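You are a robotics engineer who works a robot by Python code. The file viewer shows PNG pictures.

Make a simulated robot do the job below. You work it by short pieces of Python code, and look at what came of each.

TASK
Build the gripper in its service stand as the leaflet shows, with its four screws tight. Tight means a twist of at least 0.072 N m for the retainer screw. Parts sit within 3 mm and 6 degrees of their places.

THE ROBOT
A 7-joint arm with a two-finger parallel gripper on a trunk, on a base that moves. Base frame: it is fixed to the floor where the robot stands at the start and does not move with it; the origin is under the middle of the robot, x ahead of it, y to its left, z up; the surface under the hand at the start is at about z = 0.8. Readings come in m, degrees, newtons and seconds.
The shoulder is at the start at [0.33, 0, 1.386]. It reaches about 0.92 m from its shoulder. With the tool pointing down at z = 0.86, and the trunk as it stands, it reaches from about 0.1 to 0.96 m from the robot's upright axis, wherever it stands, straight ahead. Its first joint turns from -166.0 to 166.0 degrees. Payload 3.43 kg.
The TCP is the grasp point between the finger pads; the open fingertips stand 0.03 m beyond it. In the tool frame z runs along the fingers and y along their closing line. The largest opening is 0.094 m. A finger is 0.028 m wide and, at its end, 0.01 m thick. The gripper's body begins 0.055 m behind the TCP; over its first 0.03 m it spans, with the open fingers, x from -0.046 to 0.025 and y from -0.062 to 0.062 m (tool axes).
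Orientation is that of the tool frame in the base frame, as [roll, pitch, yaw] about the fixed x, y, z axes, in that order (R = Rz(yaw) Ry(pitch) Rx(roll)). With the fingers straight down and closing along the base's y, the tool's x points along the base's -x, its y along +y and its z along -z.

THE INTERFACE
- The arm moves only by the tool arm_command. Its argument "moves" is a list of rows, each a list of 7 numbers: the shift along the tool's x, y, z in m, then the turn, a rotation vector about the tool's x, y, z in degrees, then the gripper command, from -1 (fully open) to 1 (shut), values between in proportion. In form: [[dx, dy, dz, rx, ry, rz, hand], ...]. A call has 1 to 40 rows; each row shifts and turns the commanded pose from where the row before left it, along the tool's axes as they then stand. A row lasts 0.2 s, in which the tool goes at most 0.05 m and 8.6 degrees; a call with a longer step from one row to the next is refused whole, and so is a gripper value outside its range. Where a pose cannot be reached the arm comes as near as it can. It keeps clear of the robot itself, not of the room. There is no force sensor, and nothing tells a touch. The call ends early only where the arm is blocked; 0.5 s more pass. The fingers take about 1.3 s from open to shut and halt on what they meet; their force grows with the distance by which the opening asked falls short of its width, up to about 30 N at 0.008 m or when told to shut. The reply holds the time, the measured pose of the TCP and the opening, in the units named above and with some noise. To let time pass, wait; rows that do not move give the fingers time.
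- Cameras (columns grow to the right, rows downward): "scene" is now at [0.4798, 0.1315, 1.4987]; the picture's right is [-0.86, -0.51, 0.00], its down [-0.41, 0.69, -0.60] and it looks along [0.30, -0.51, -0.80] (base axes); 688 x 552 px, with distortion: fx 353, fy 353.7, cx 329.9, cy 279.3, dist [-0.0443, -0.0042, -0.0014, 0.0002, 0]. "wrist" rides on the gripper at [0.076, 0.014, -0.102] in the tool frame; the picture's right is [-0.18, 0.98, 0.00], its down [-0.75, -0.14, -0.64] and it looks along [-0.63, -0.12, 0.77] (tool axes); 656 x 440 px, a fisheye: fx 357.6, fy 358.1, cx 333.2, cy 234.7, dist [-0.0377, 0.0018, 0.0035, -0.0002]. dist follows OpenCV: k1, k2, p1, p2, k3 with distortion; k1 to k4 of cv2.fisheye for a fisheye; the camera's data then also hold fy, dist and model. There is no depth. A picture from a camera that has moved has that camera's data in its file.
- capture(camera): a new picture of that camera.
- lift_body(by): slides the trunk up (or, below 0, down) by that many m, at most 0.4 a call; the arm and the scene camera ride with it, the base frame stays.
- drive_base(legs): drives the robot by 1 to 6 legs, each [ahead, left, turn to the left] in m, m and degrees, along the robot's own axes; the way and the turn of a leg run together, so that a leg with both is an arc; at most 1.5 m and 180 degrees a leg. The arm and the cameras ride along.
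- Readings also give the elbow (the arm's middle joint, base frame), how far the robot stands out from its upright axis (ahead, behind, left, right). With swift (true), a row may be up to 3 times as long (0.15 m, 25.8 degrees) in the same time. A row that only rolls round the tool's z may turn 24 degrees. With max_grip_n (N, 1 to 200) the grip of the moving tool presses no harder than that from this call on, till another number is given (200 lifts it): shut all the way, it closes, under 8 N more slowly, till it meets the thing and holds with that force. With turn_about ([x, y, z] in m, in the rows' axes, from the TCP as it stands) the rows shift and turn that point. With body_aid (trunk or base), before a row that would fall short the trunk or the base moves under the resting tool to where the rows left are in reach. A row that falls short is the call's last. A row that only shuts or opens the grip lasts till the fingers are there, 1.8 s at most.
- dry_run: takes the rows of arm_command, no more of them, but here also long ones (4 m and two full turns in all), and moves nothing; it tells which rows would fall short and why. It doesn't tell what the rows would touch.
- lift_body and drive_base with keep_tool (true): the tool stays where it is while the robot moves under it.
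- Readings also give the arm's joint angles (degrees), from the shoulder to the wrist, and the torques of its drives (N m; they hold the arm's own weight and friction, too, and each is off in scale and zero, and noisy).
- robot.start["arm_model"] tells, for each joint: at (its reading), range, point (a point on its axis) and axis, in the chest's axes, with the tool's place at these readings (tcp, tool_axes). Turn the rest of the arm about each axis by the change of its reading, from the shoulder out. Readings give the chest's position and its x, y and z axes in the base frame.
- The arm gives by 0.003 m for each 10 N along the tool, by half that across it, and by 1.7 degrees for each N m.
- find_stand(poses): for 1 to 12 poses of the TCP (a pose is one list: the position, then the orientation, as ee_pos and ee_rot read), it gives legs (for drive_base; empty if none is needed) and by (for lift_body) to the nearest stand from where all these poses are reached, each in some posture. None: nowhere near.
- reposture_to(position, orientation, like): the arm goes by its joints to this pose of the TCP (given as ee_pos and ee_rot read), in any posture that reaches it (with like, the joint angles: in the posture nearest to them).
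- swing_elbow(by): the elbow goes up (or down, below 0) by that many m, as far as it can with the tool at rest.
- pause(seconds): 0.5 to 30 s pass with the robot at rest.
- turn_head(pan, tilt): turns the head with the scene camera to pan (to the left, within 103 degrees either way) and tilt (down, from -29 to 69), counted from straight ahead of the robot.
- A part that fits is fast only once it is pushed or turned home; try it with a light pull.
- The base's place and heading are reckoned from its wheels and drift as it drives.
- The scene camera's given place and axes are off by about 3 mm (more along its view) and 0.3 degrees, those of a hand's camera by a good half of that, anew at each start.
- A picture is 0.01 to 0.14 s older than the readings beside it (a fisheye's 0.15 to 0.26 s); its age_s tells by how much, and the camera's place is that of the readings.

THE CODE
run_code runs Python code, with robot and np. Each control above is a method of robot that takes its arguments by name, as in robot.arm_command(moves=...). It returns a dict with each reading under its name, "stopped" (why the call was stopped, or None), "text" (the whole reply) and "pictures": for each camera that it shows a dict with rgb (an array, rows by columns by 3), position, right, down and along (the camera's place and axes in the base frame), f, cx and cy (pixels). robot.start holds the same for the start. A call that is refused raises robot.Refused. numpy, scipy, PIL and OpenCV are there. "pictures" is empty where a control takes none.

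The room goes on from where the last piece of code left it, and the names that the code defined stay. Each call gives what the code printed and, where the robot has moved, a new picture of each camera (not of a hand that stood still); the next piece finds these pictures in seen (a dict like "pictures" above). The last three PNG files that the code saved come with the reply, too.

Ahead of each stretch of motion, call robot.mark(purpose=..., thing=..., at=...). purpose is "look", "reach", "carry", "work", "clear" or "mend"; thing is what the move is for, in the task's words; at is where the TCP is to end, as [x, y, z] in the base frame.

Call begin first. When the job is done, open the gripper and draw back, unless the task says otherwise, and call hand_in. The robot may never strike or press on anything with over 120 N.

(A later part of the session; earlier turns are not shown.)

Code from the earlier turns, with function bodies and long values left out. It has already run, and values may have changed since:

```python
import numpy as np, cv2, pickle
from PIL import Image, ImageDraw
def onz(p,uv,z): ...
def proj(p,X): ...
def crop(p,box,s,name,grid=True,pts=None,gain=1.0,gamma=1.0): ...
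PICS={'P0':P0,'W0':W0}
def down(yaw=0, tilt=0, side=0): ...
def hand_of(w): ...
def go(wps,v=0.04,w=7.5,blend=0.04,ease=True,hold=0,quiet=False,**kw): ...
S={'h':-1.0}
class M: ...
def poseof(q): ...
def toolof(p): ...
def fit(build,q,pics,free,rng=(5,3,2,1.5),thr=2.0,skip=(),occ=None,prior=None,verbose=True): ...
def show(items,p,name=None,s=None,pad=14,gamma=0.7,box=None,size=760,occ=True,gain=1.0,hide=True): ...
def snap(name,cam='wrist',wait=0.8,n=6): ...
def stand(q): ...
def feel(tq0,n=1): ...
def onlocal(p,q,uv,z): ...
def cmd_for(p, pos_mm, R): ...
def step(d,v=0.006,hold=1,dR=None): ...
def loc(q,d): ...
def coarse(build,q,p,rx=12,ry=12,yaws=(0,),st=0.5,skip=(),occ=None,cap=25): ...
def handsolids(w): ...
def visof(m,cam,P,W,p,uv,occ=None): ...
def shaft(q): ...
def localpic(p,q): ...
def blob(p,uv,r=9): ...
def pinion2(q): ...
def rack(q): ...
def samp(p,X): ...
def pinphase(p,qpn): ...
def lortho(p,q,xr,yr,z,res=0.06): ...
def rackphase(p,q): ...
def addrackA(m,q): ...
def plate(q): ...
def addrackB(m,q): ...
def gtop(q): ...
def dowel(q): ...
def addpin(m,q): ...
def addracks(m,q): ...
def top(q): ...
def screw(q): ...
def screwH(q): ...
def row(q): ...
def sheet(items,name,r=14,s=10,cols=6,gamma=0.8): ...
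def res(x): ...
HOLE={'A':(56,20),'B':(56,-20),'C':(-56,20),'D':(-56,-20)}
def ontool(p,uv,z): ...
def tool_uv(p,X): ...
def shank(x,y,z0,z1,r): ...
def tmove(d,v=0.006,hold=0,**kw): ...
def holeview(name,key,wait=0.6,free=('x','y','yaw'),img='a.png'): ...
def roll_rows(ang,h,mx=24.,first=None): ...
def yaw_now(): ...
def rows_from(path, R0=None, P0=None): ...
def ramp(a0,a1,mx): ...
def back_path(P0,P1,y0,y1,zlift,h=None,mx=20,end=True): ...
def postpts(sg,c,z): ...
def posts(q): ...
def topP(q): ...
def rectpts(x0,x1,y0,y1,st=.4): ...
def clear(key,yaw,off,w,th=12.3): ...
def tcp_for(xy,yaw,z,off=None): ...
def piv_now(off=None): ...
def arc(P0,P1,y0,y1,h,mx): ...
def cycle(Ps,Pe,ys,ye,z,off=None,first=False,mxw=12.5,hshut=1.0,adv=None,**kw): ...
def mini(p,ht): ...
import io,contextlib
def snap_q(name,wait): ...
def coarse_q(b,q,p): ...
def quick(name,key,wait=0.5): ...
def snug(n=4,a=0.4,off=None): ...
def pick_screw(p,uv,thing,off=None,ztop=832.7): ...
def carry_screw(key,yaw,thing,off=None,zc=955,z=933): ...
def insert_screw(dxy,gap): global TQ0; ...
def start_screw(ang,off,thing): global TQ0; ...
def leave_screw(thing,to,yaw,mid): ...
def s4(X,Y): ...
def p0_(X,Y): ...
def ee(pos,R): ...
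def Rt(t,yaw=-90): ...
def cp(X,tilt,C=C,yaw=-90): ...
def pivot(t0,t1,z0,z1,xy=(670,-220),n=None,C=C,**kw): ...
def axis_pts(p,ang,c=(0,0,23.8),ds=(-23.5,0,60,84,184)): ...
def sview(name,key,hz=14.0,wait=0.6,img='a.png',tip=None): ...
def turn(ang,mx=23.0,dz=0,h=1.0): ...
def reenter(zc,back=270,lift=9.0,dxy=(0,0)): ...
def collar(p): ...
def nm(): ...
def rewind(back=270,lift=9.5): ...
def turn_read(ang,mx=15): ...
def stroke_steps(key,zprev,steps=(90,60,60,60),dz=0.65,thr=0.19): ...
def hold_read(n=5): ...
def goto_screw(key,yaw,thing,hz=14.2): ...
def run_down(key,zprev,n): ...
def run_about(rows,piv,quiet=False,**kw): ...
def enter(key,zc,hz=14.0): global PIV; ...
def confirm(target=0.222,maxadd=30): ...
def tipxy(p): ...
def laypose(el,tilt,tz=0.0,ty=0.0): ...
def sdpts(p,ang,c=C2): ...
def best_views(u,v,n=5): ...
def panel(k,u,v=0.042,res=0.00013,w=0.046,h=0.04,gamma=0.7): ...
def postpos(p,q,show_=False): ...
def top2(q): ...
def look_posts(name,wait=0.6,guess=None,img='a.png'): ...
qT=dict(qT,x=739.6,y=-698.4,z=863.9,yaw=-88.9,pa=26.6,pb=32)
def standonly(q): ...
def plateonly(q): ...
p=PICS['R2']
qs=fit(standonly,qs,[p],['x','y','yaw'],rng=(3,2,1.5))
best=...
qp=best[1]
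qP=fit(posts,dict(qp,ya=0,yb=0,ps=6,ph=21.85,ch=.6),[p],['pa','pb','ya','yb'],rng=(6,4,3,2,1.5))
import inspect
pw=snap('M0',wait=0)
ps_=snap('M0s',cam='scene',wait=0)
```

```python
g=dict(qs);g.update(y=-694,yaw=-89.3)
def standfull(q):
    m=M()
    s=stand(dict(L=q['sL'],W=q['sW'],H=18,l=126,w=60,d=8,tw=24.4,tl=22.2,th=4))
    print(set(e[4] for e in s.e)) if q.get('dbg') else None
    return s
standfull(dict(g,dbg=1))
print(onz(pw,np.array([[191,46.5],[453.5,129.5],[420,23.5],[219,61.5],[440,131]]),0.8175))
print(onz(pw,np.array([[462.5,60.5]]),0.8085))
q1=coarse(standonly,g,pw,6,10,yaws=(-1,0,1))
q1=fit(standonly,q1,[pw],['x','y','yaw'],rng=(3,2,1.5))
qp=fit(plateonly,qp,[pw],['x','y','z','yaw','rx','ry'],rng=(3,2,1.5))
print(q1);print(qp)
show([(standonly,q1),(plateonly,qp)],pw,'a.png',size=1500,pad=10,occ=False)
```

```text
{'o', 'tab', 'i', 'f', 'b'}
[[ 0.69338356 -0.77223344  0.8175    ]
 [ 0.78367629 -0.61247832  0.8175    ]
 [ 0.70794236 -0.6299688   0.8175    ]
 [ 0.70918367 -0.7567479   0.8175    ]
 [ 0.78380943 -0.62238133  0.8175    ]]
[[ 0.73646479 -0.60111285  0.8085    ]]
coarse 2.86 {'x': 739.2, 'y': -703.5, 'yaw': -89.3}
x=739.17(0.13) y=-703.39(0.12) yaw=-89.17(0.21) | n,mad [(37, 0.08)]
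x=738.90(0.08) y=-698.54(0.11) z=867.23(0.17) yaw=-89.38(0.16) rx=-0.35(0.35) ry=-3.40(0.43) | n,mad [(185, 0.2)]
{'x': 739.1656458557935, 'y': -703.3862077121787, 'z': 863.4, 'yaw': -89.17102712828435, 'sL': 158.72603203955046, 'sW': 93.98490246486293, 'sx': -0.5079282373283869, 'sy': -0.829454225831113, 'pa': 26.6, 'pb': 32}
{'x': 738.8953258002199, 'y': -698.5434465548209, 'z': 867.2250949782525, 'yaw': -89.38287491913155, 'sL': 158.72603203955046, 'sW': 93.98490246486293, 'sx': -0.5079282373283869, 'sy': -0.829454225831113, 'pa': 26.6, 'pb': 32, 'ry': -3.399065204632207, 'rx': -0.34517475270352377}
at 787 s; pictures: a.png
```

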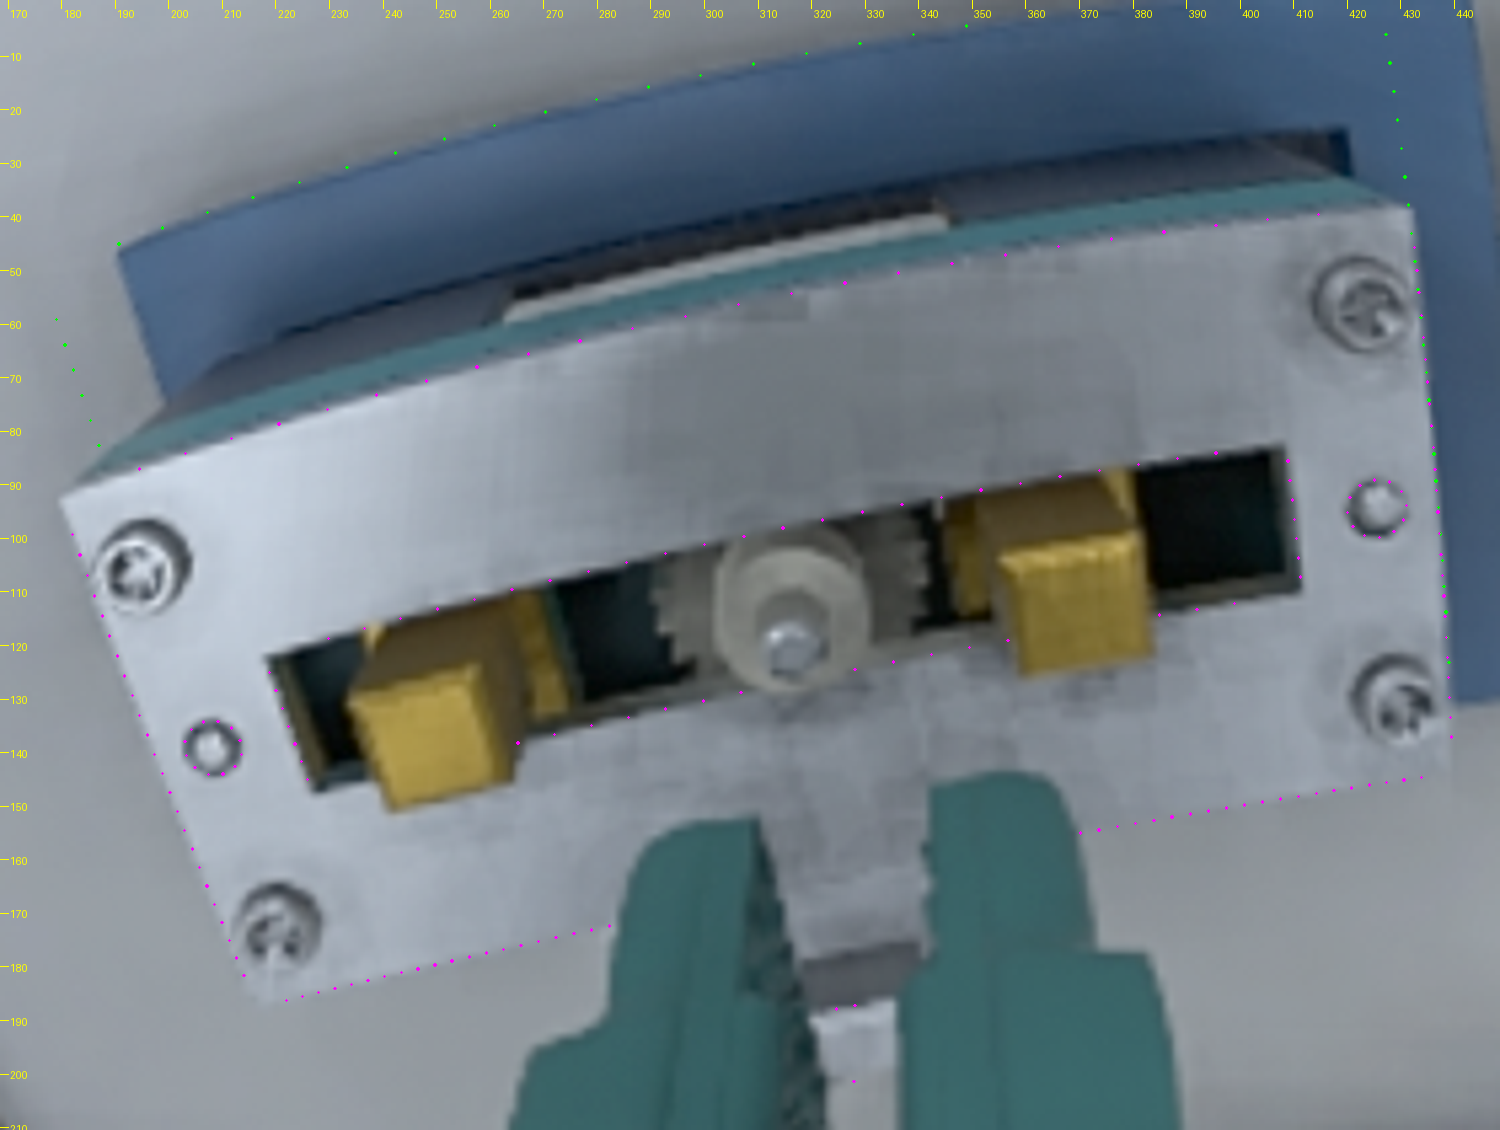

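```python
pg,Rc=cmd_for(pw,[738.5,-783,896.5],down(0.7))
robot.mark(purpose='mend',thing='housing in the service stand',at=(pg+[0,0.015,0]).tolist())
wp=[(np.array([pg[0],pg[1]-0.002,0.934]),Rc,None),(pg,Rc,None)]
go(wp,v=0.03,blend=0.015,hold=1)
TQ0=np.array(S['last']['joint torques'])
p=snap('T1',wait=0.6)
Image.fromarray(p['rgb']).resize((1312,880),Image.LANCZOS).save('a.png')
```

```text
t 788.7 pos [0.7376, -0.7834, 0.8971] rot [-180.0, 0.3, -179.4] w 0.0116 err mm [ 1.1  0.5 -0.4] deg [0.19 0.04 0.14] stop None
   q [-90.2, 45.7, 119.2, 120.7, -38.7, -93.0, -40.9] tq [-0.56, 7.68, -6.06, 7.72, -0.96, -0.03, 0.05]
T1 tool [ 738.4 -783.1  896.9] [-179.88    0.22 -179.4 ] w 0.0116 | -cmd [ 1.9  0.9 -0.6] [0.07 0.12 0.14] cam-ee [ 1.8  0.5 -1.3] fk-tool [-0.9  0.5 -0.2]
at 789 s; pictures: scene, wrist, a.png
```

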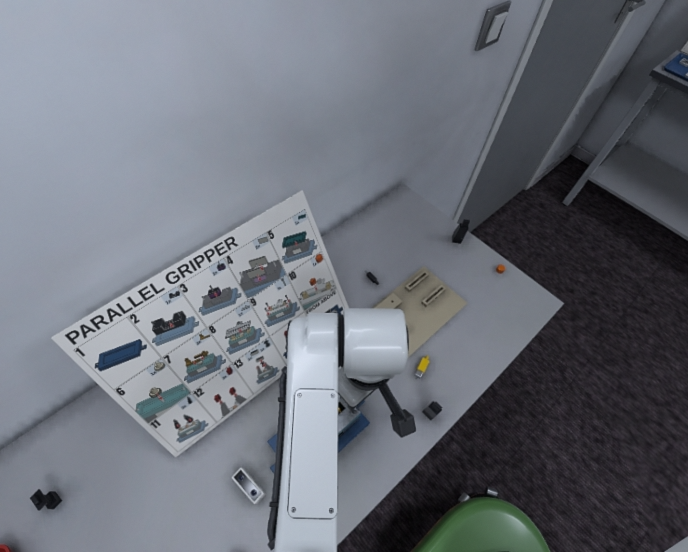

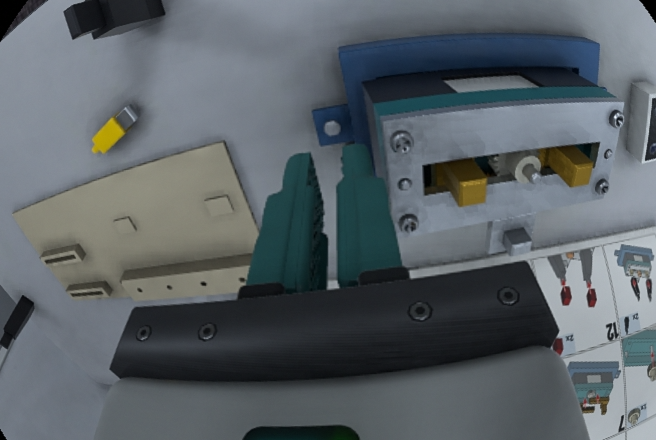

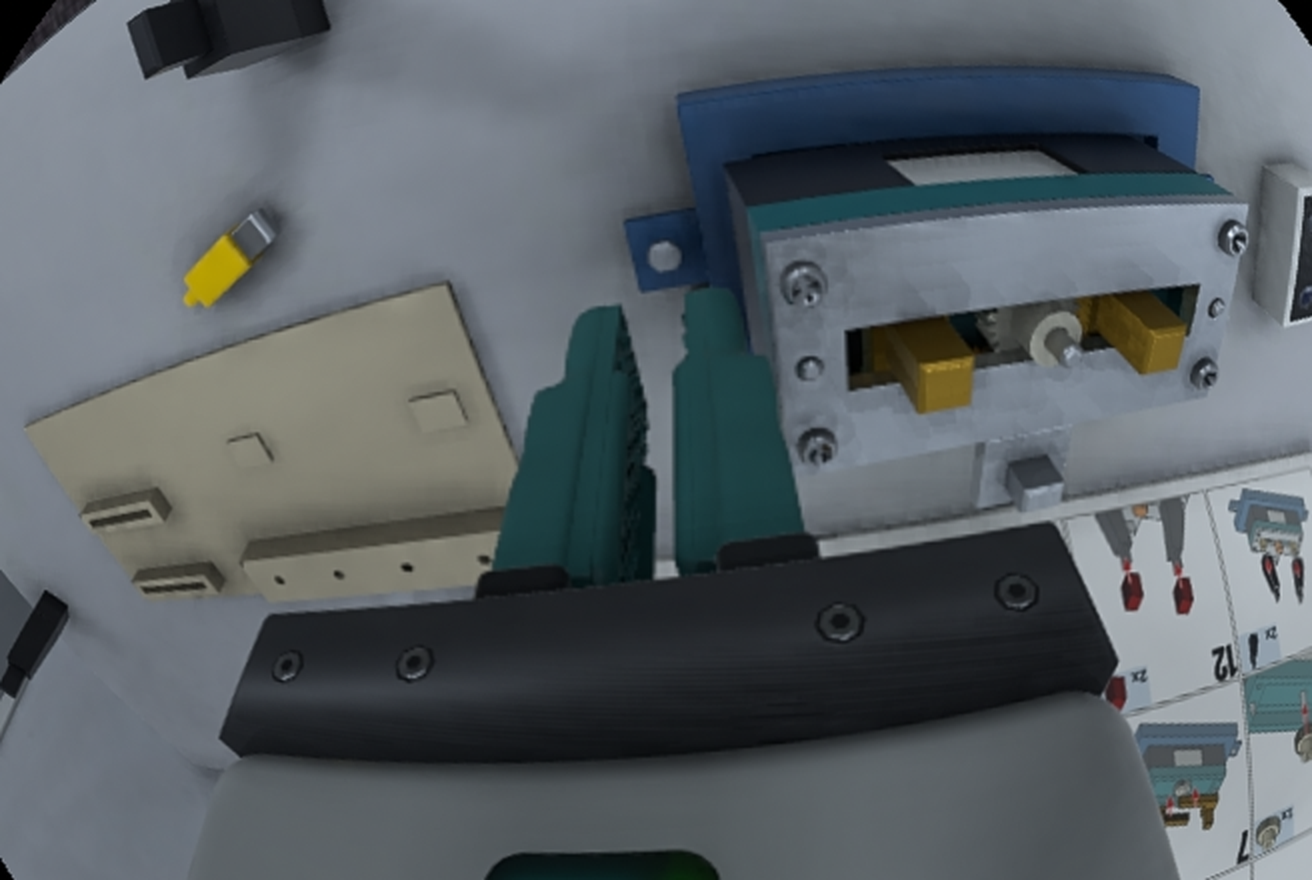

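```python
qa=fit(plateonly,qp,[p],['x','y','z','yaw','rx','ry'],rng=(3,2,1.5))
print(onz(p,np.array([[339,47.5],[599,43.5],[578,68],[376,77]]),0.8175))
for d in (7,4,3):
    F,e=step([0,d,0],v=0.005,hold=0)
    if np.linalg.norm(F[:3])>14: break
p=snap('T2',wait=0.6)
qa=fit(plateonly,dict(qa,y=qa['y']+8),[p],['x','y','z','yaw','rx','ry'],rng=(6,4,3,2,1.5))
show([(plateonly,qa)],p,'a.png',size=1400,pad=40,occ=False)
```

```text
x=739.20(0.21) y=-697.82(0.11) z=868.46(0.32) yaw=-89.50(0.14) rx=-0.29(0.22) ry=-3.76(0.22) | n,mad [(232, 0.15)]
[[ 0.69153152 -0.77142921  0.8175    ]
 [ 0.69152223 -0.61195938  0.8175    ]
 [ 0.70896595 -0.62877637  0.8175    ]
 [ 0.71047319 -0.75514894  0.8175    ]]
cmd [ 736.5 -776.9  897.5] ee-cmd [2.9 0.2 0.5] w 0.0115 F [-2.7 -2.2  0.7] M [ 0.28 -0.55  0.08]
cmd [ 736.5 -772.9  897.5] ee-cmd [0.5 1.6 0.1] w 0.0115 F [-6.1  1.3  1.7] M [-0.46 -1.28  0.09]
cmd [ 736.5 -769.9  897.5] ee-cmd [ 2.5  0.  -0.8] w 0.0114 F [-2.1 -2.1  1.9] M [ 0.26 -0.54  0.07]
T2 tool [ 739.2 -769.5  896.7] [-179.84    0.19 -179.49] w 0.0114 | -cmd [ 2.7  0.5 -0.8] [0.03 0.14 0.05] cam-ee [ 0.4  0.8 -0. ] fk-tool [-1.2  1.5  1. ]
x=739.85(0.22) y=-691.00(0.11) z=866.99(0.33) yaw=-89.45(0.15) rx=-0.26(0.21) ry=-3.41(0.25) | n,mad [(207, 0.14)]
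at 792 s; pictures: scene, wrist, a.png
```

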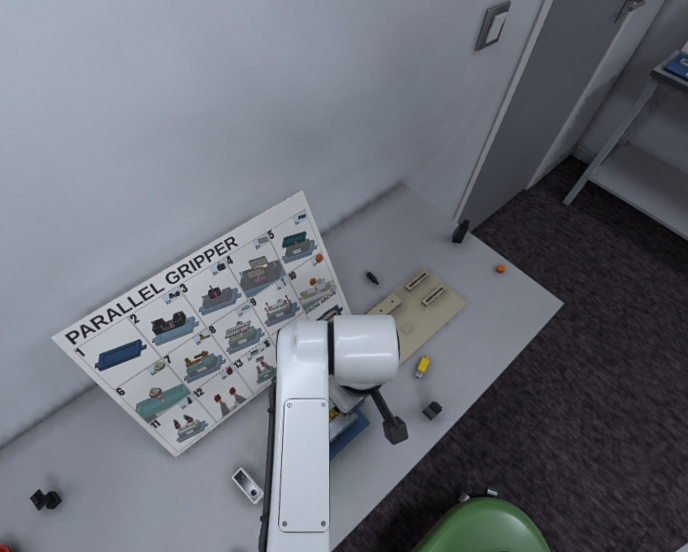

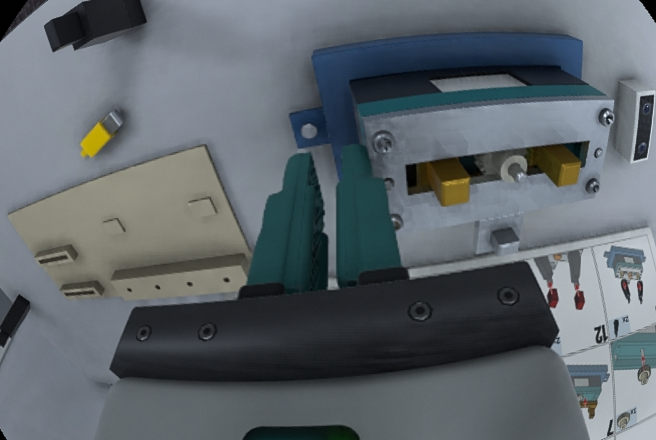

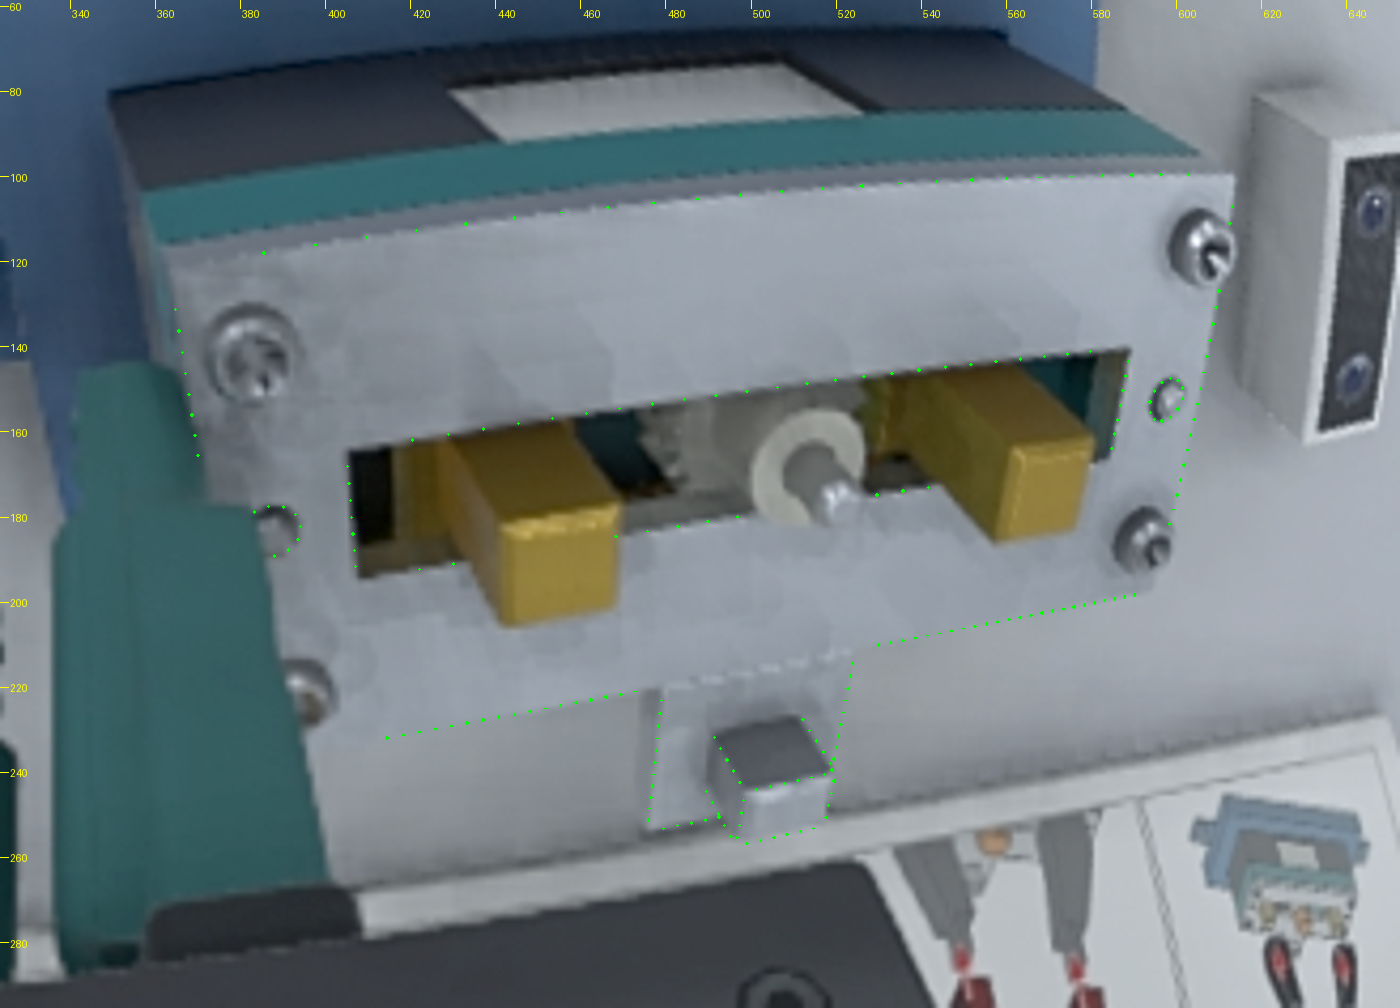

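```python
F,e=step([0,2.3,0],v=0.004,hold=1)
p=snap('T3',wait=0.6)
qa=fit(plateonly,dict(qa,y=qa['y']+1),[p],['x','y','z','yaw','rx','ry'],rng=(6,4,3,2,1.5))
show([(plateonly,qa)],p,'a.png',size=1400,pad=70,occ=False)
```

```text
cmd [ 736.5 -767.6  897.5] ee-cmd [ 1.5 -0.3 -1.6] w 0.0112 F [-1.7 -5.3 -2.2] M [ 0.32 -0.49  0.06]
T3 tool [ 739. -768.  897.] [-179.57    0.19 -179.48] w 0.0111 | -cmd [ 2.5 -0.4 -0.5] [-0.24  0.14  0.06] cam-ee [ 1.8 -0.4  1.8] fk-tool [-1.7  0.4 -0.1]
x=739.84(0.22) y=-689.95(0.11) z=865.69(0.34) yaw=-89.39(0.17) rx=-0.24(0.24) ry=-1.43(0.29) | n,mad [(204, 0.16)]
at 793 s; pictures: scene, wrist, a.png
```

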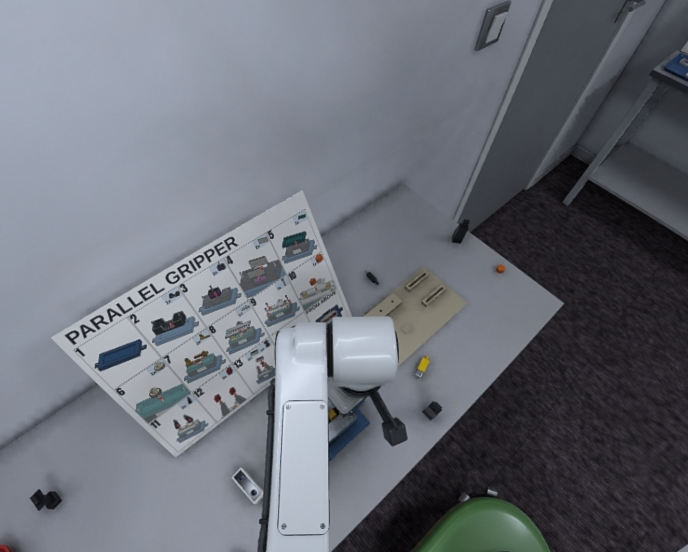

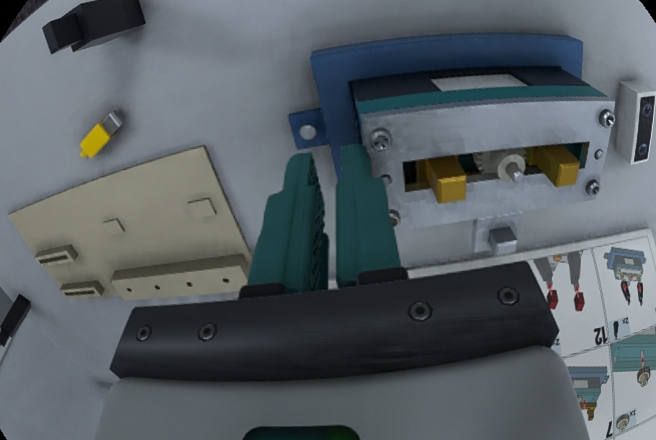

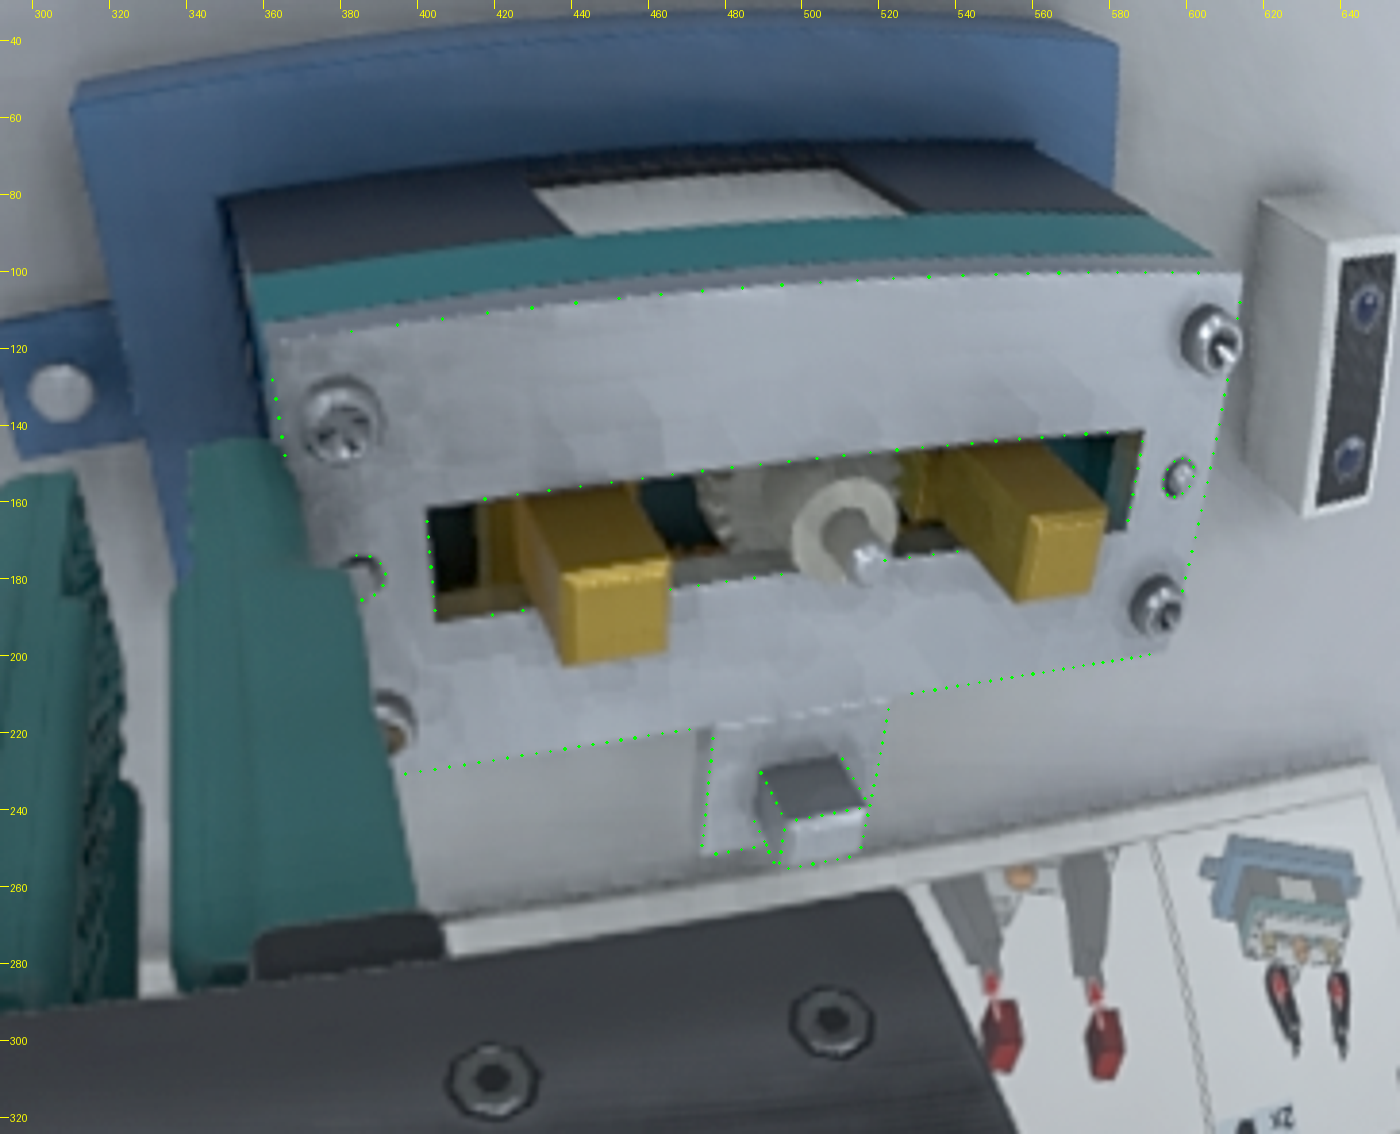

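```python
go([(S['p']+[0,-0.007,0],None,None)],v=0.004,quiet=True)
p=snap('T4',wait=0.5)
qa=fit(plateonly,dict(qa,y=qa['y']-1,ry=0,z=864),[p],['x','y','z','yaw','rx','ry'],rng=(4,3,2,1.5))
show([(plateonly,qa)],p,'a.png',size=1400,pad=70,occ=False)
```

```text
T4 tool [ 738.5 -775.1  896.9] [-1.7988e+02  1.3000e-01 -1.7941e+02] w 0.0115 | -cmd [ 2.  -0.5 -0.6] [0.07 0.2  0.13] cam-ee [ 0.9 -1.5  1.4] fk-tool [-0.   0.7  0.9]
x=738.48(0.22) y=-691.51(0.11) z=863.55(0.34) yaw=-89.41(0.15) rx=-0.37(0.25) ry=0.13(0.27) | n,mad [(218, 0.16)]
at 795 s; pictures: scene, wrist, a.png
```

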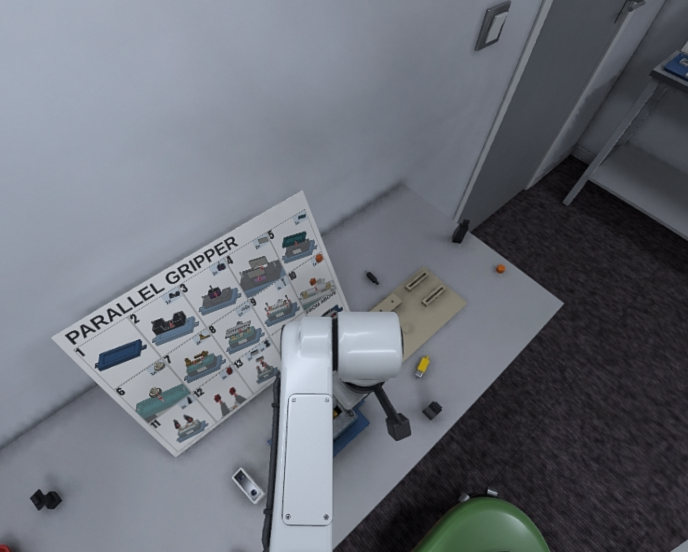

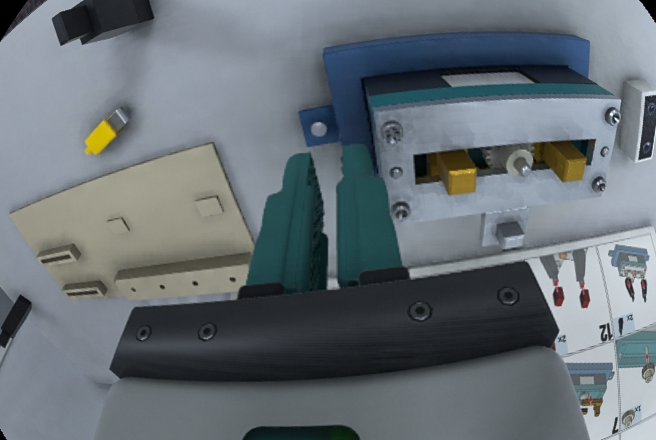

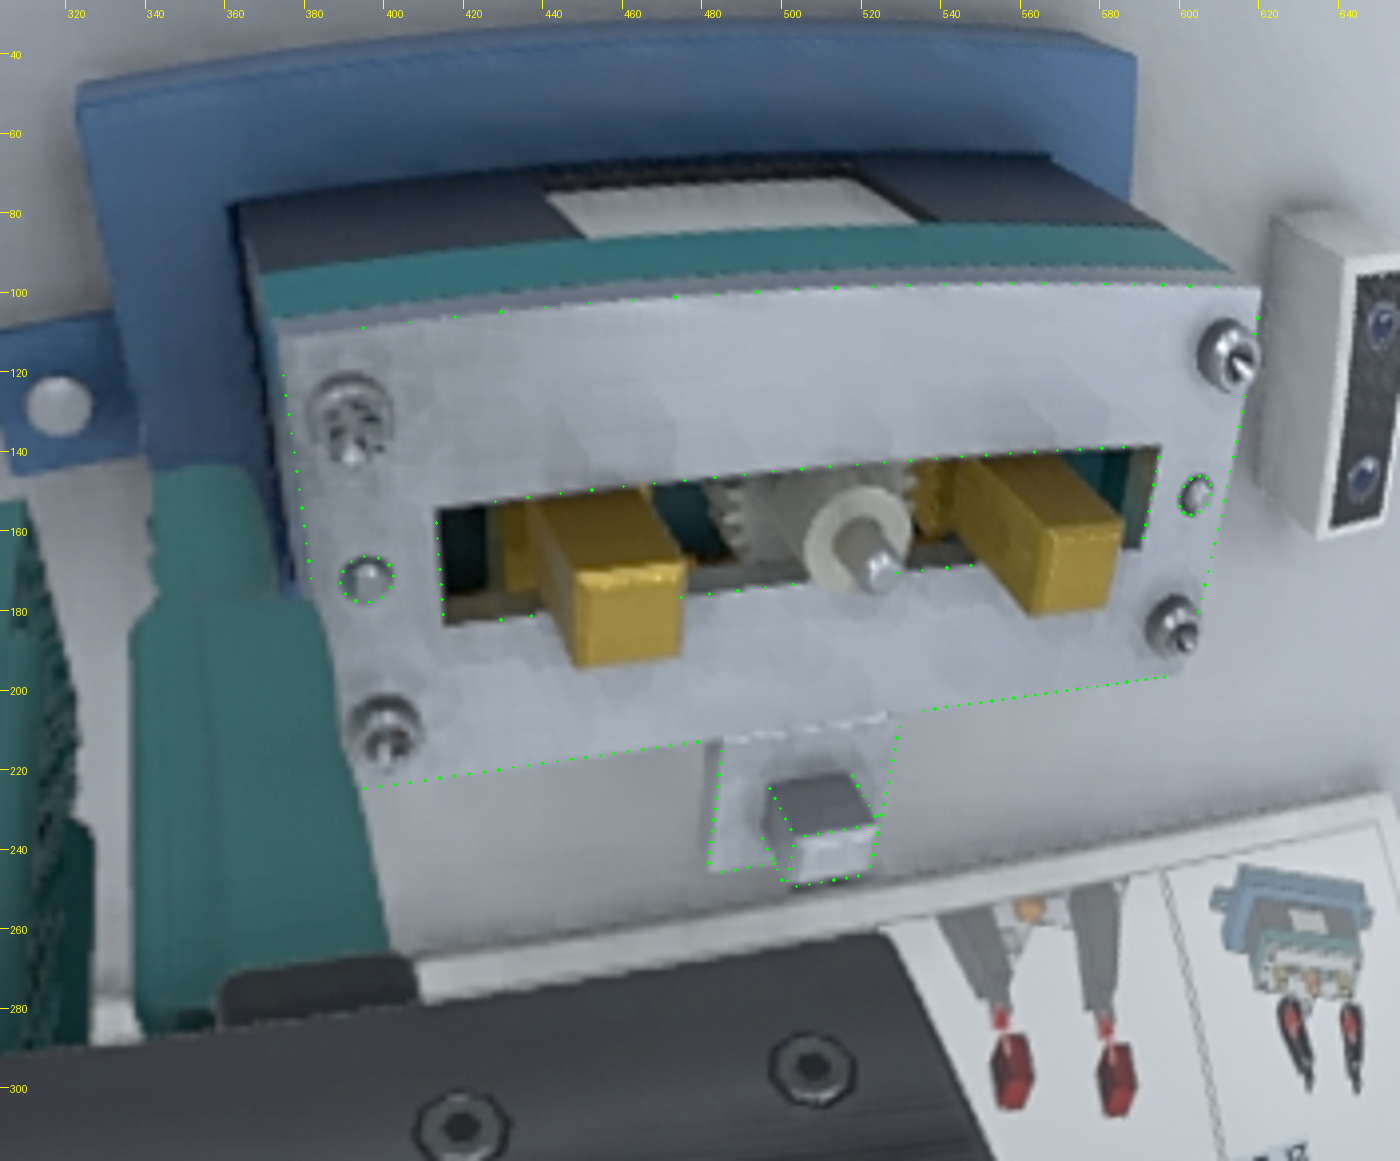

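```python
qT.update(x=738.6,y=-691.6,z=863.5,yaw=-89.4,pa=26,pb=31.3)
pg,Rc=cmd_for(p,[738.6,-692.6,922],down(0.6))
robot.mark(purpose='mend',thing='racks',at=(pg-[0,0,0.016]).tolist())
go([(np.array([S['p'][0],S['p'][1]-0.001,0.928]),None,None),(np.array([pg[0],pg[1],0.928]),Rc,None),(pg,Rc,None)],v=0.03,blend=0.008,quiet=True)
p,q,qP=look_posts('T5')
print(q,qP)
```

```text
x=739.23(0.09) y=-689.95(0.06) z=863.01(0.15) yaw=-89.50(0.09) | n,mad [(210, 0.23)]
pa=26.00(0.13) pb=29.83(0.19) ya=-0.88(0.27) yb=-1.51(0.17) | n,mad [(62, 0.48)]
{'x': 739.2266174389414, 'y': -689.9537173664672, 'z': 863.010728974446, 'yaw': -89.50171873380856, 'sL': 158.72603203955046, 'sW': 93.98490246486293, 'sx': -0.5079282373283869, 'sy': -0.829454225831113, 'pa': 26, 'pb': 31.3} {'x': 739.2266174389414, 'y': -689.9537173664672, 'z': 863.010728974446, 'yaw': -89.50171873380856, 'sL': 158.72603203955046, 'sW': 93.98490246486293, 'sx': -0.5079282373283869, 'sy': -0.829454225831113, 'pa': 26.00456407196483, 'pb': 29.825861485446687, 'ya': -0.8839019272228632, 'yb': -1.5099028061757191, 'ps': 6, 'ph': 21.85, 'ch': 0.6}
at 797 s; pictures: scene, wrist, a.png
```

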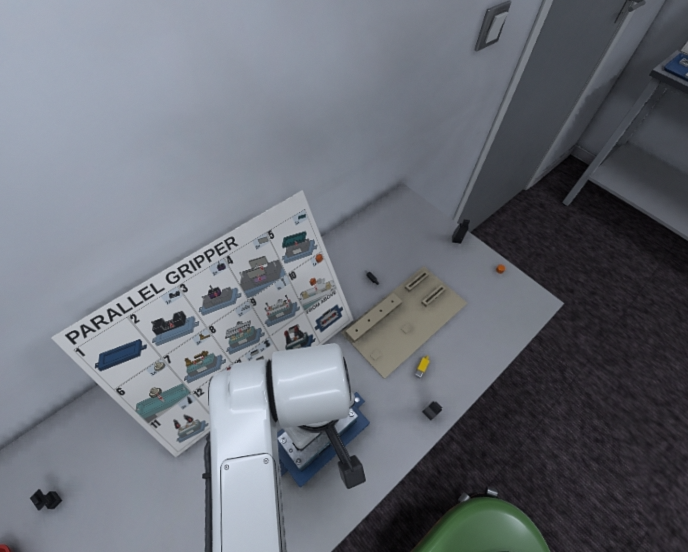

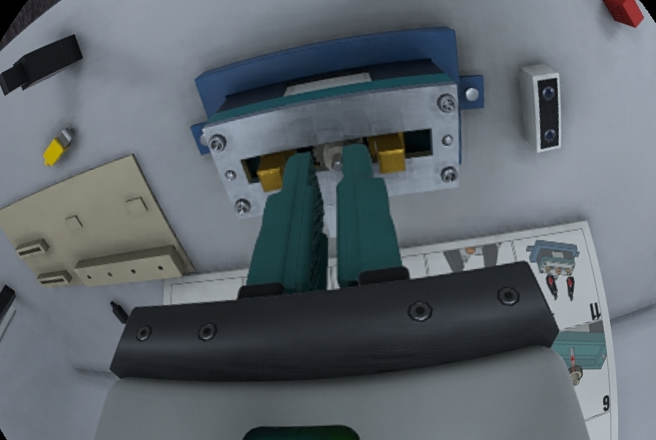

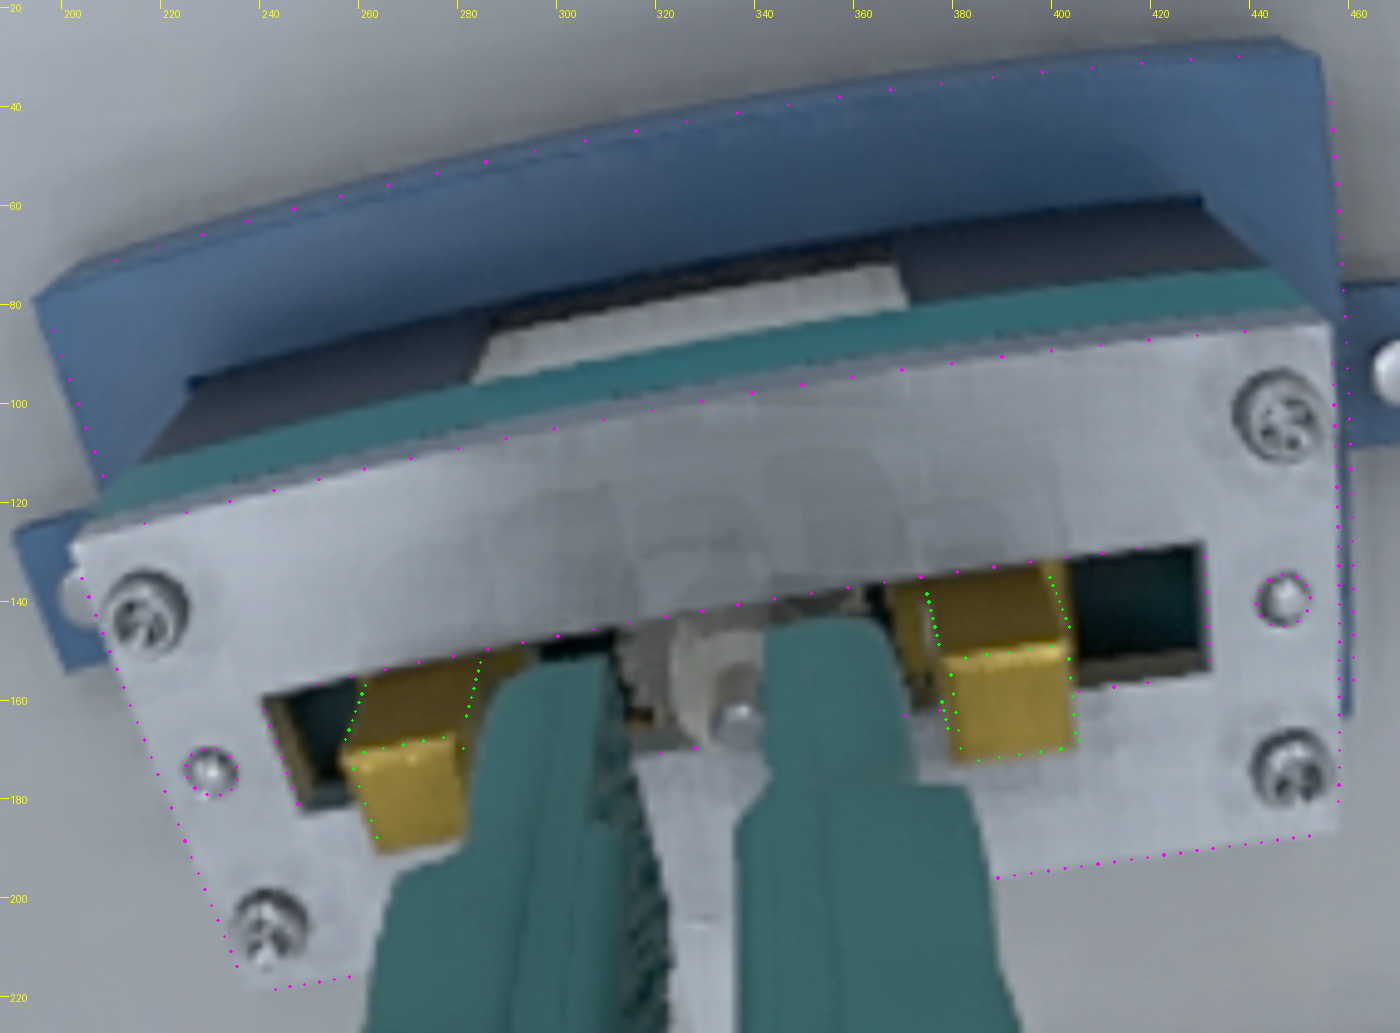

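```python
qT.update(x=q['x'],y=q['y'],z=q['z'],yaw=q['yaw'],pa=26,pb=30)
print(toolof(p)[0])
pg,Rc=cmd_for(p,loc(q,[0.2,0,11.8+31.3]),down(0.5))
TQ0=np.array(S['last']['joint torques'])
go([(pg,Rc,None)],v=0.012,quiet=True);feel(TQ0)
# open slowly to 26 mm
ws=np.linspace(0.0116,0.028,6)[1:]
r=robot.arm_command(moves=[[0,0,0,0,0,0,hand_of(w)] for w in ws]+[[0,0,0,0,0,0,hand_of(ws[-1])]]*2);S['last']=r;S['h']=hand_of(ws[-1]) if 'h' in S else None
print(S.keys(),r['width']);feel(TQ0)
p,q,qP=look_posts('T6',guess=dict(pa=26,pb=32))
```

```text
[ 0.7379647  -0.6915139   0.92171636]
   F [ 1.9 -1.   0.6] M [0.31 0.51 0.02]
dict_keys(['h', 'p', 'R', 'last']) 0.028
   F [ 0.8 -0.4  1. ] M [ 0.11  0.18 -0.04]
x=740.33(0.09) y=-692.00(0.07) z=862.77(0.17) yaw=-89.38(0.08) | n,mad [(224, 0.29)]
pa=25.46(2.58) pb=29.78(0.25) ya=0.11(11.72) yb=-1.62(0.23) | n,mad [(12, 0.16)]
at 800 s; pictures: scene, wrist, a.png
```

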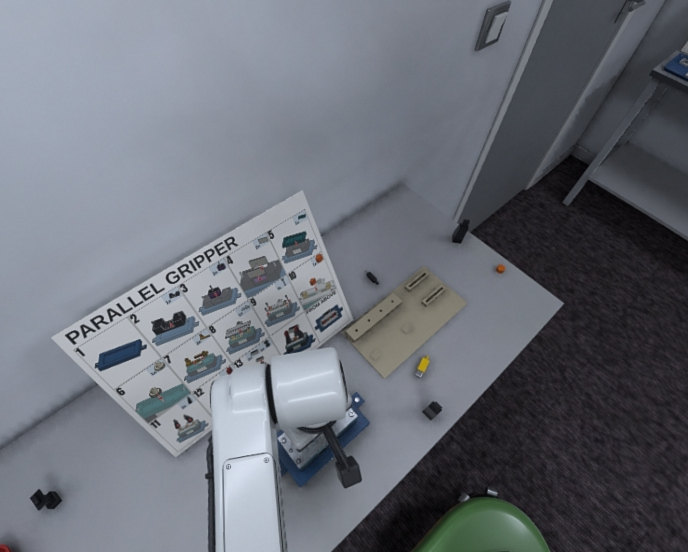

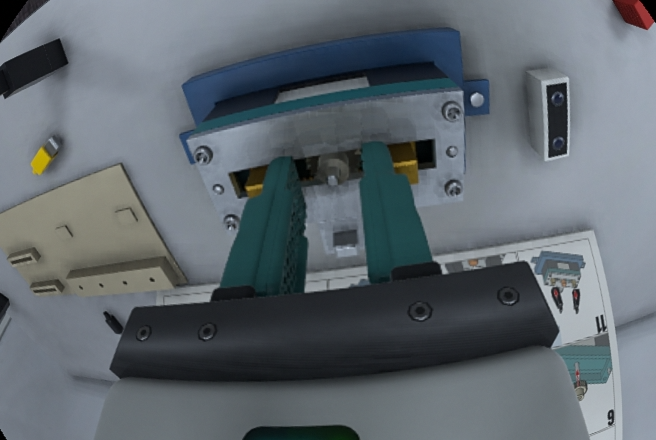

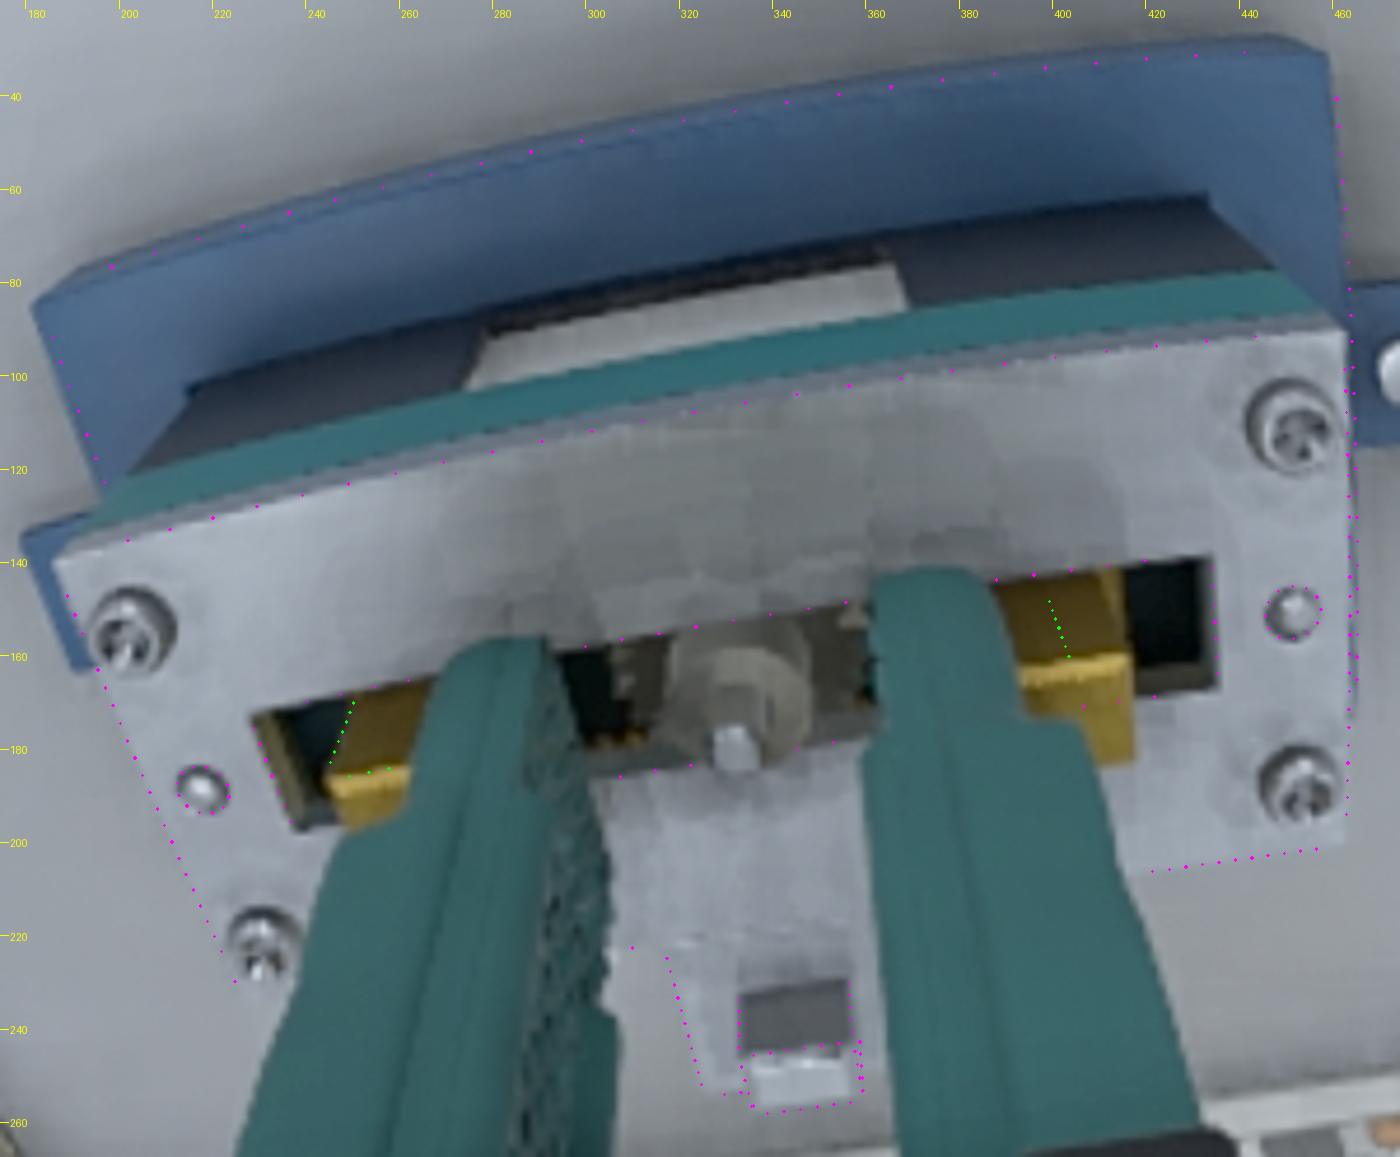

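```python
print(onlocal(p,q,np.array([[417,160.5],[417.5,182.5],[244.3,185.5],[249,197]]),21.4))
print('tool in local',np.linalg.solve(poseof(q)[1],toolof(p)[0]*1000-poseof(q)[0]))
def postfit(p,q,ga,gb):
    with contextlib.redirect_stdout(io.StringIO()):
        best=None
        qq=fit(posts,dict(q,pa=ga,pb=gb,ya=-.9,yb=-1.3,ps=6,ph=21.85,ch=.6),[p],['pa','pb'],rng=(4,3,2,1.5))
    return qq
qq=postfit(p,q,31.5,30);print(qq['pa'],qq['pb'])
```

```text
[[-36.8  -5.9  21.4]
 [-36.4   4.7  21.4]
 [ 36.   -7.4  21.4]
 [ 35.8  -1.4  21.4]]
tool in local [-0.42106557  0.7695048  43.20566857]
31.140823806968342 30.053250234971784
at 800 s; pictures: none, as the robot has not moved
```

```python
def open_slow(w0,w1,n):
    ws=np.linspace(w0,w1,n+1)[1:]
    r=robot.arm_command(moves=[[0,0,0,0,0,0,hand_of(w)] for w in ws]+[[0,0,0,0,0,0,hand_of(w1)]]*2);S['last']=r;S['h']=hand_of(w1);print('w',r['width']);return r
open_slow(0.028,0.0435,5);feel(TQ0)
p=snap('T7',wait=0.6)
q=fit(top2,dict(q,pa=38.5,pb=38),[p],['x','y','z','yaw'],rng=(2.5,2,1.5),skip=('h',))
qq=postfit(p,q,38.6,37.8);print(qq['pa'],qq['pb'])
show([(posts,qq),(top2,q)],p,'a.png',size=1400,pad=10,occ=False)
```

```text
w 0.0439
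   F [ 1.  -0.5  0.1] M [ 0.12  0.22 -0.03]
T7 tool [ 741.2 -691.6  906.3] [-1.7997e+02 -1.6000e-01 -1.7942e+02] w 0.0439 | -cmd [ 3.3 -0.9 -0.7] [-0.05  0.23  0.18] cam-ee [-0.4 -1.3  2. ] fk-tool [-1.9  1.1  0.6]
x=740.38(0.11) y=-691.93(0.07) z=862.67(0.21) yaw=-89.33(0.09) | n,mad [(227, 0.31)]
39.1011169025501 37.49548304867642
at 803 s; pictures: scene, wrist, a.png
```

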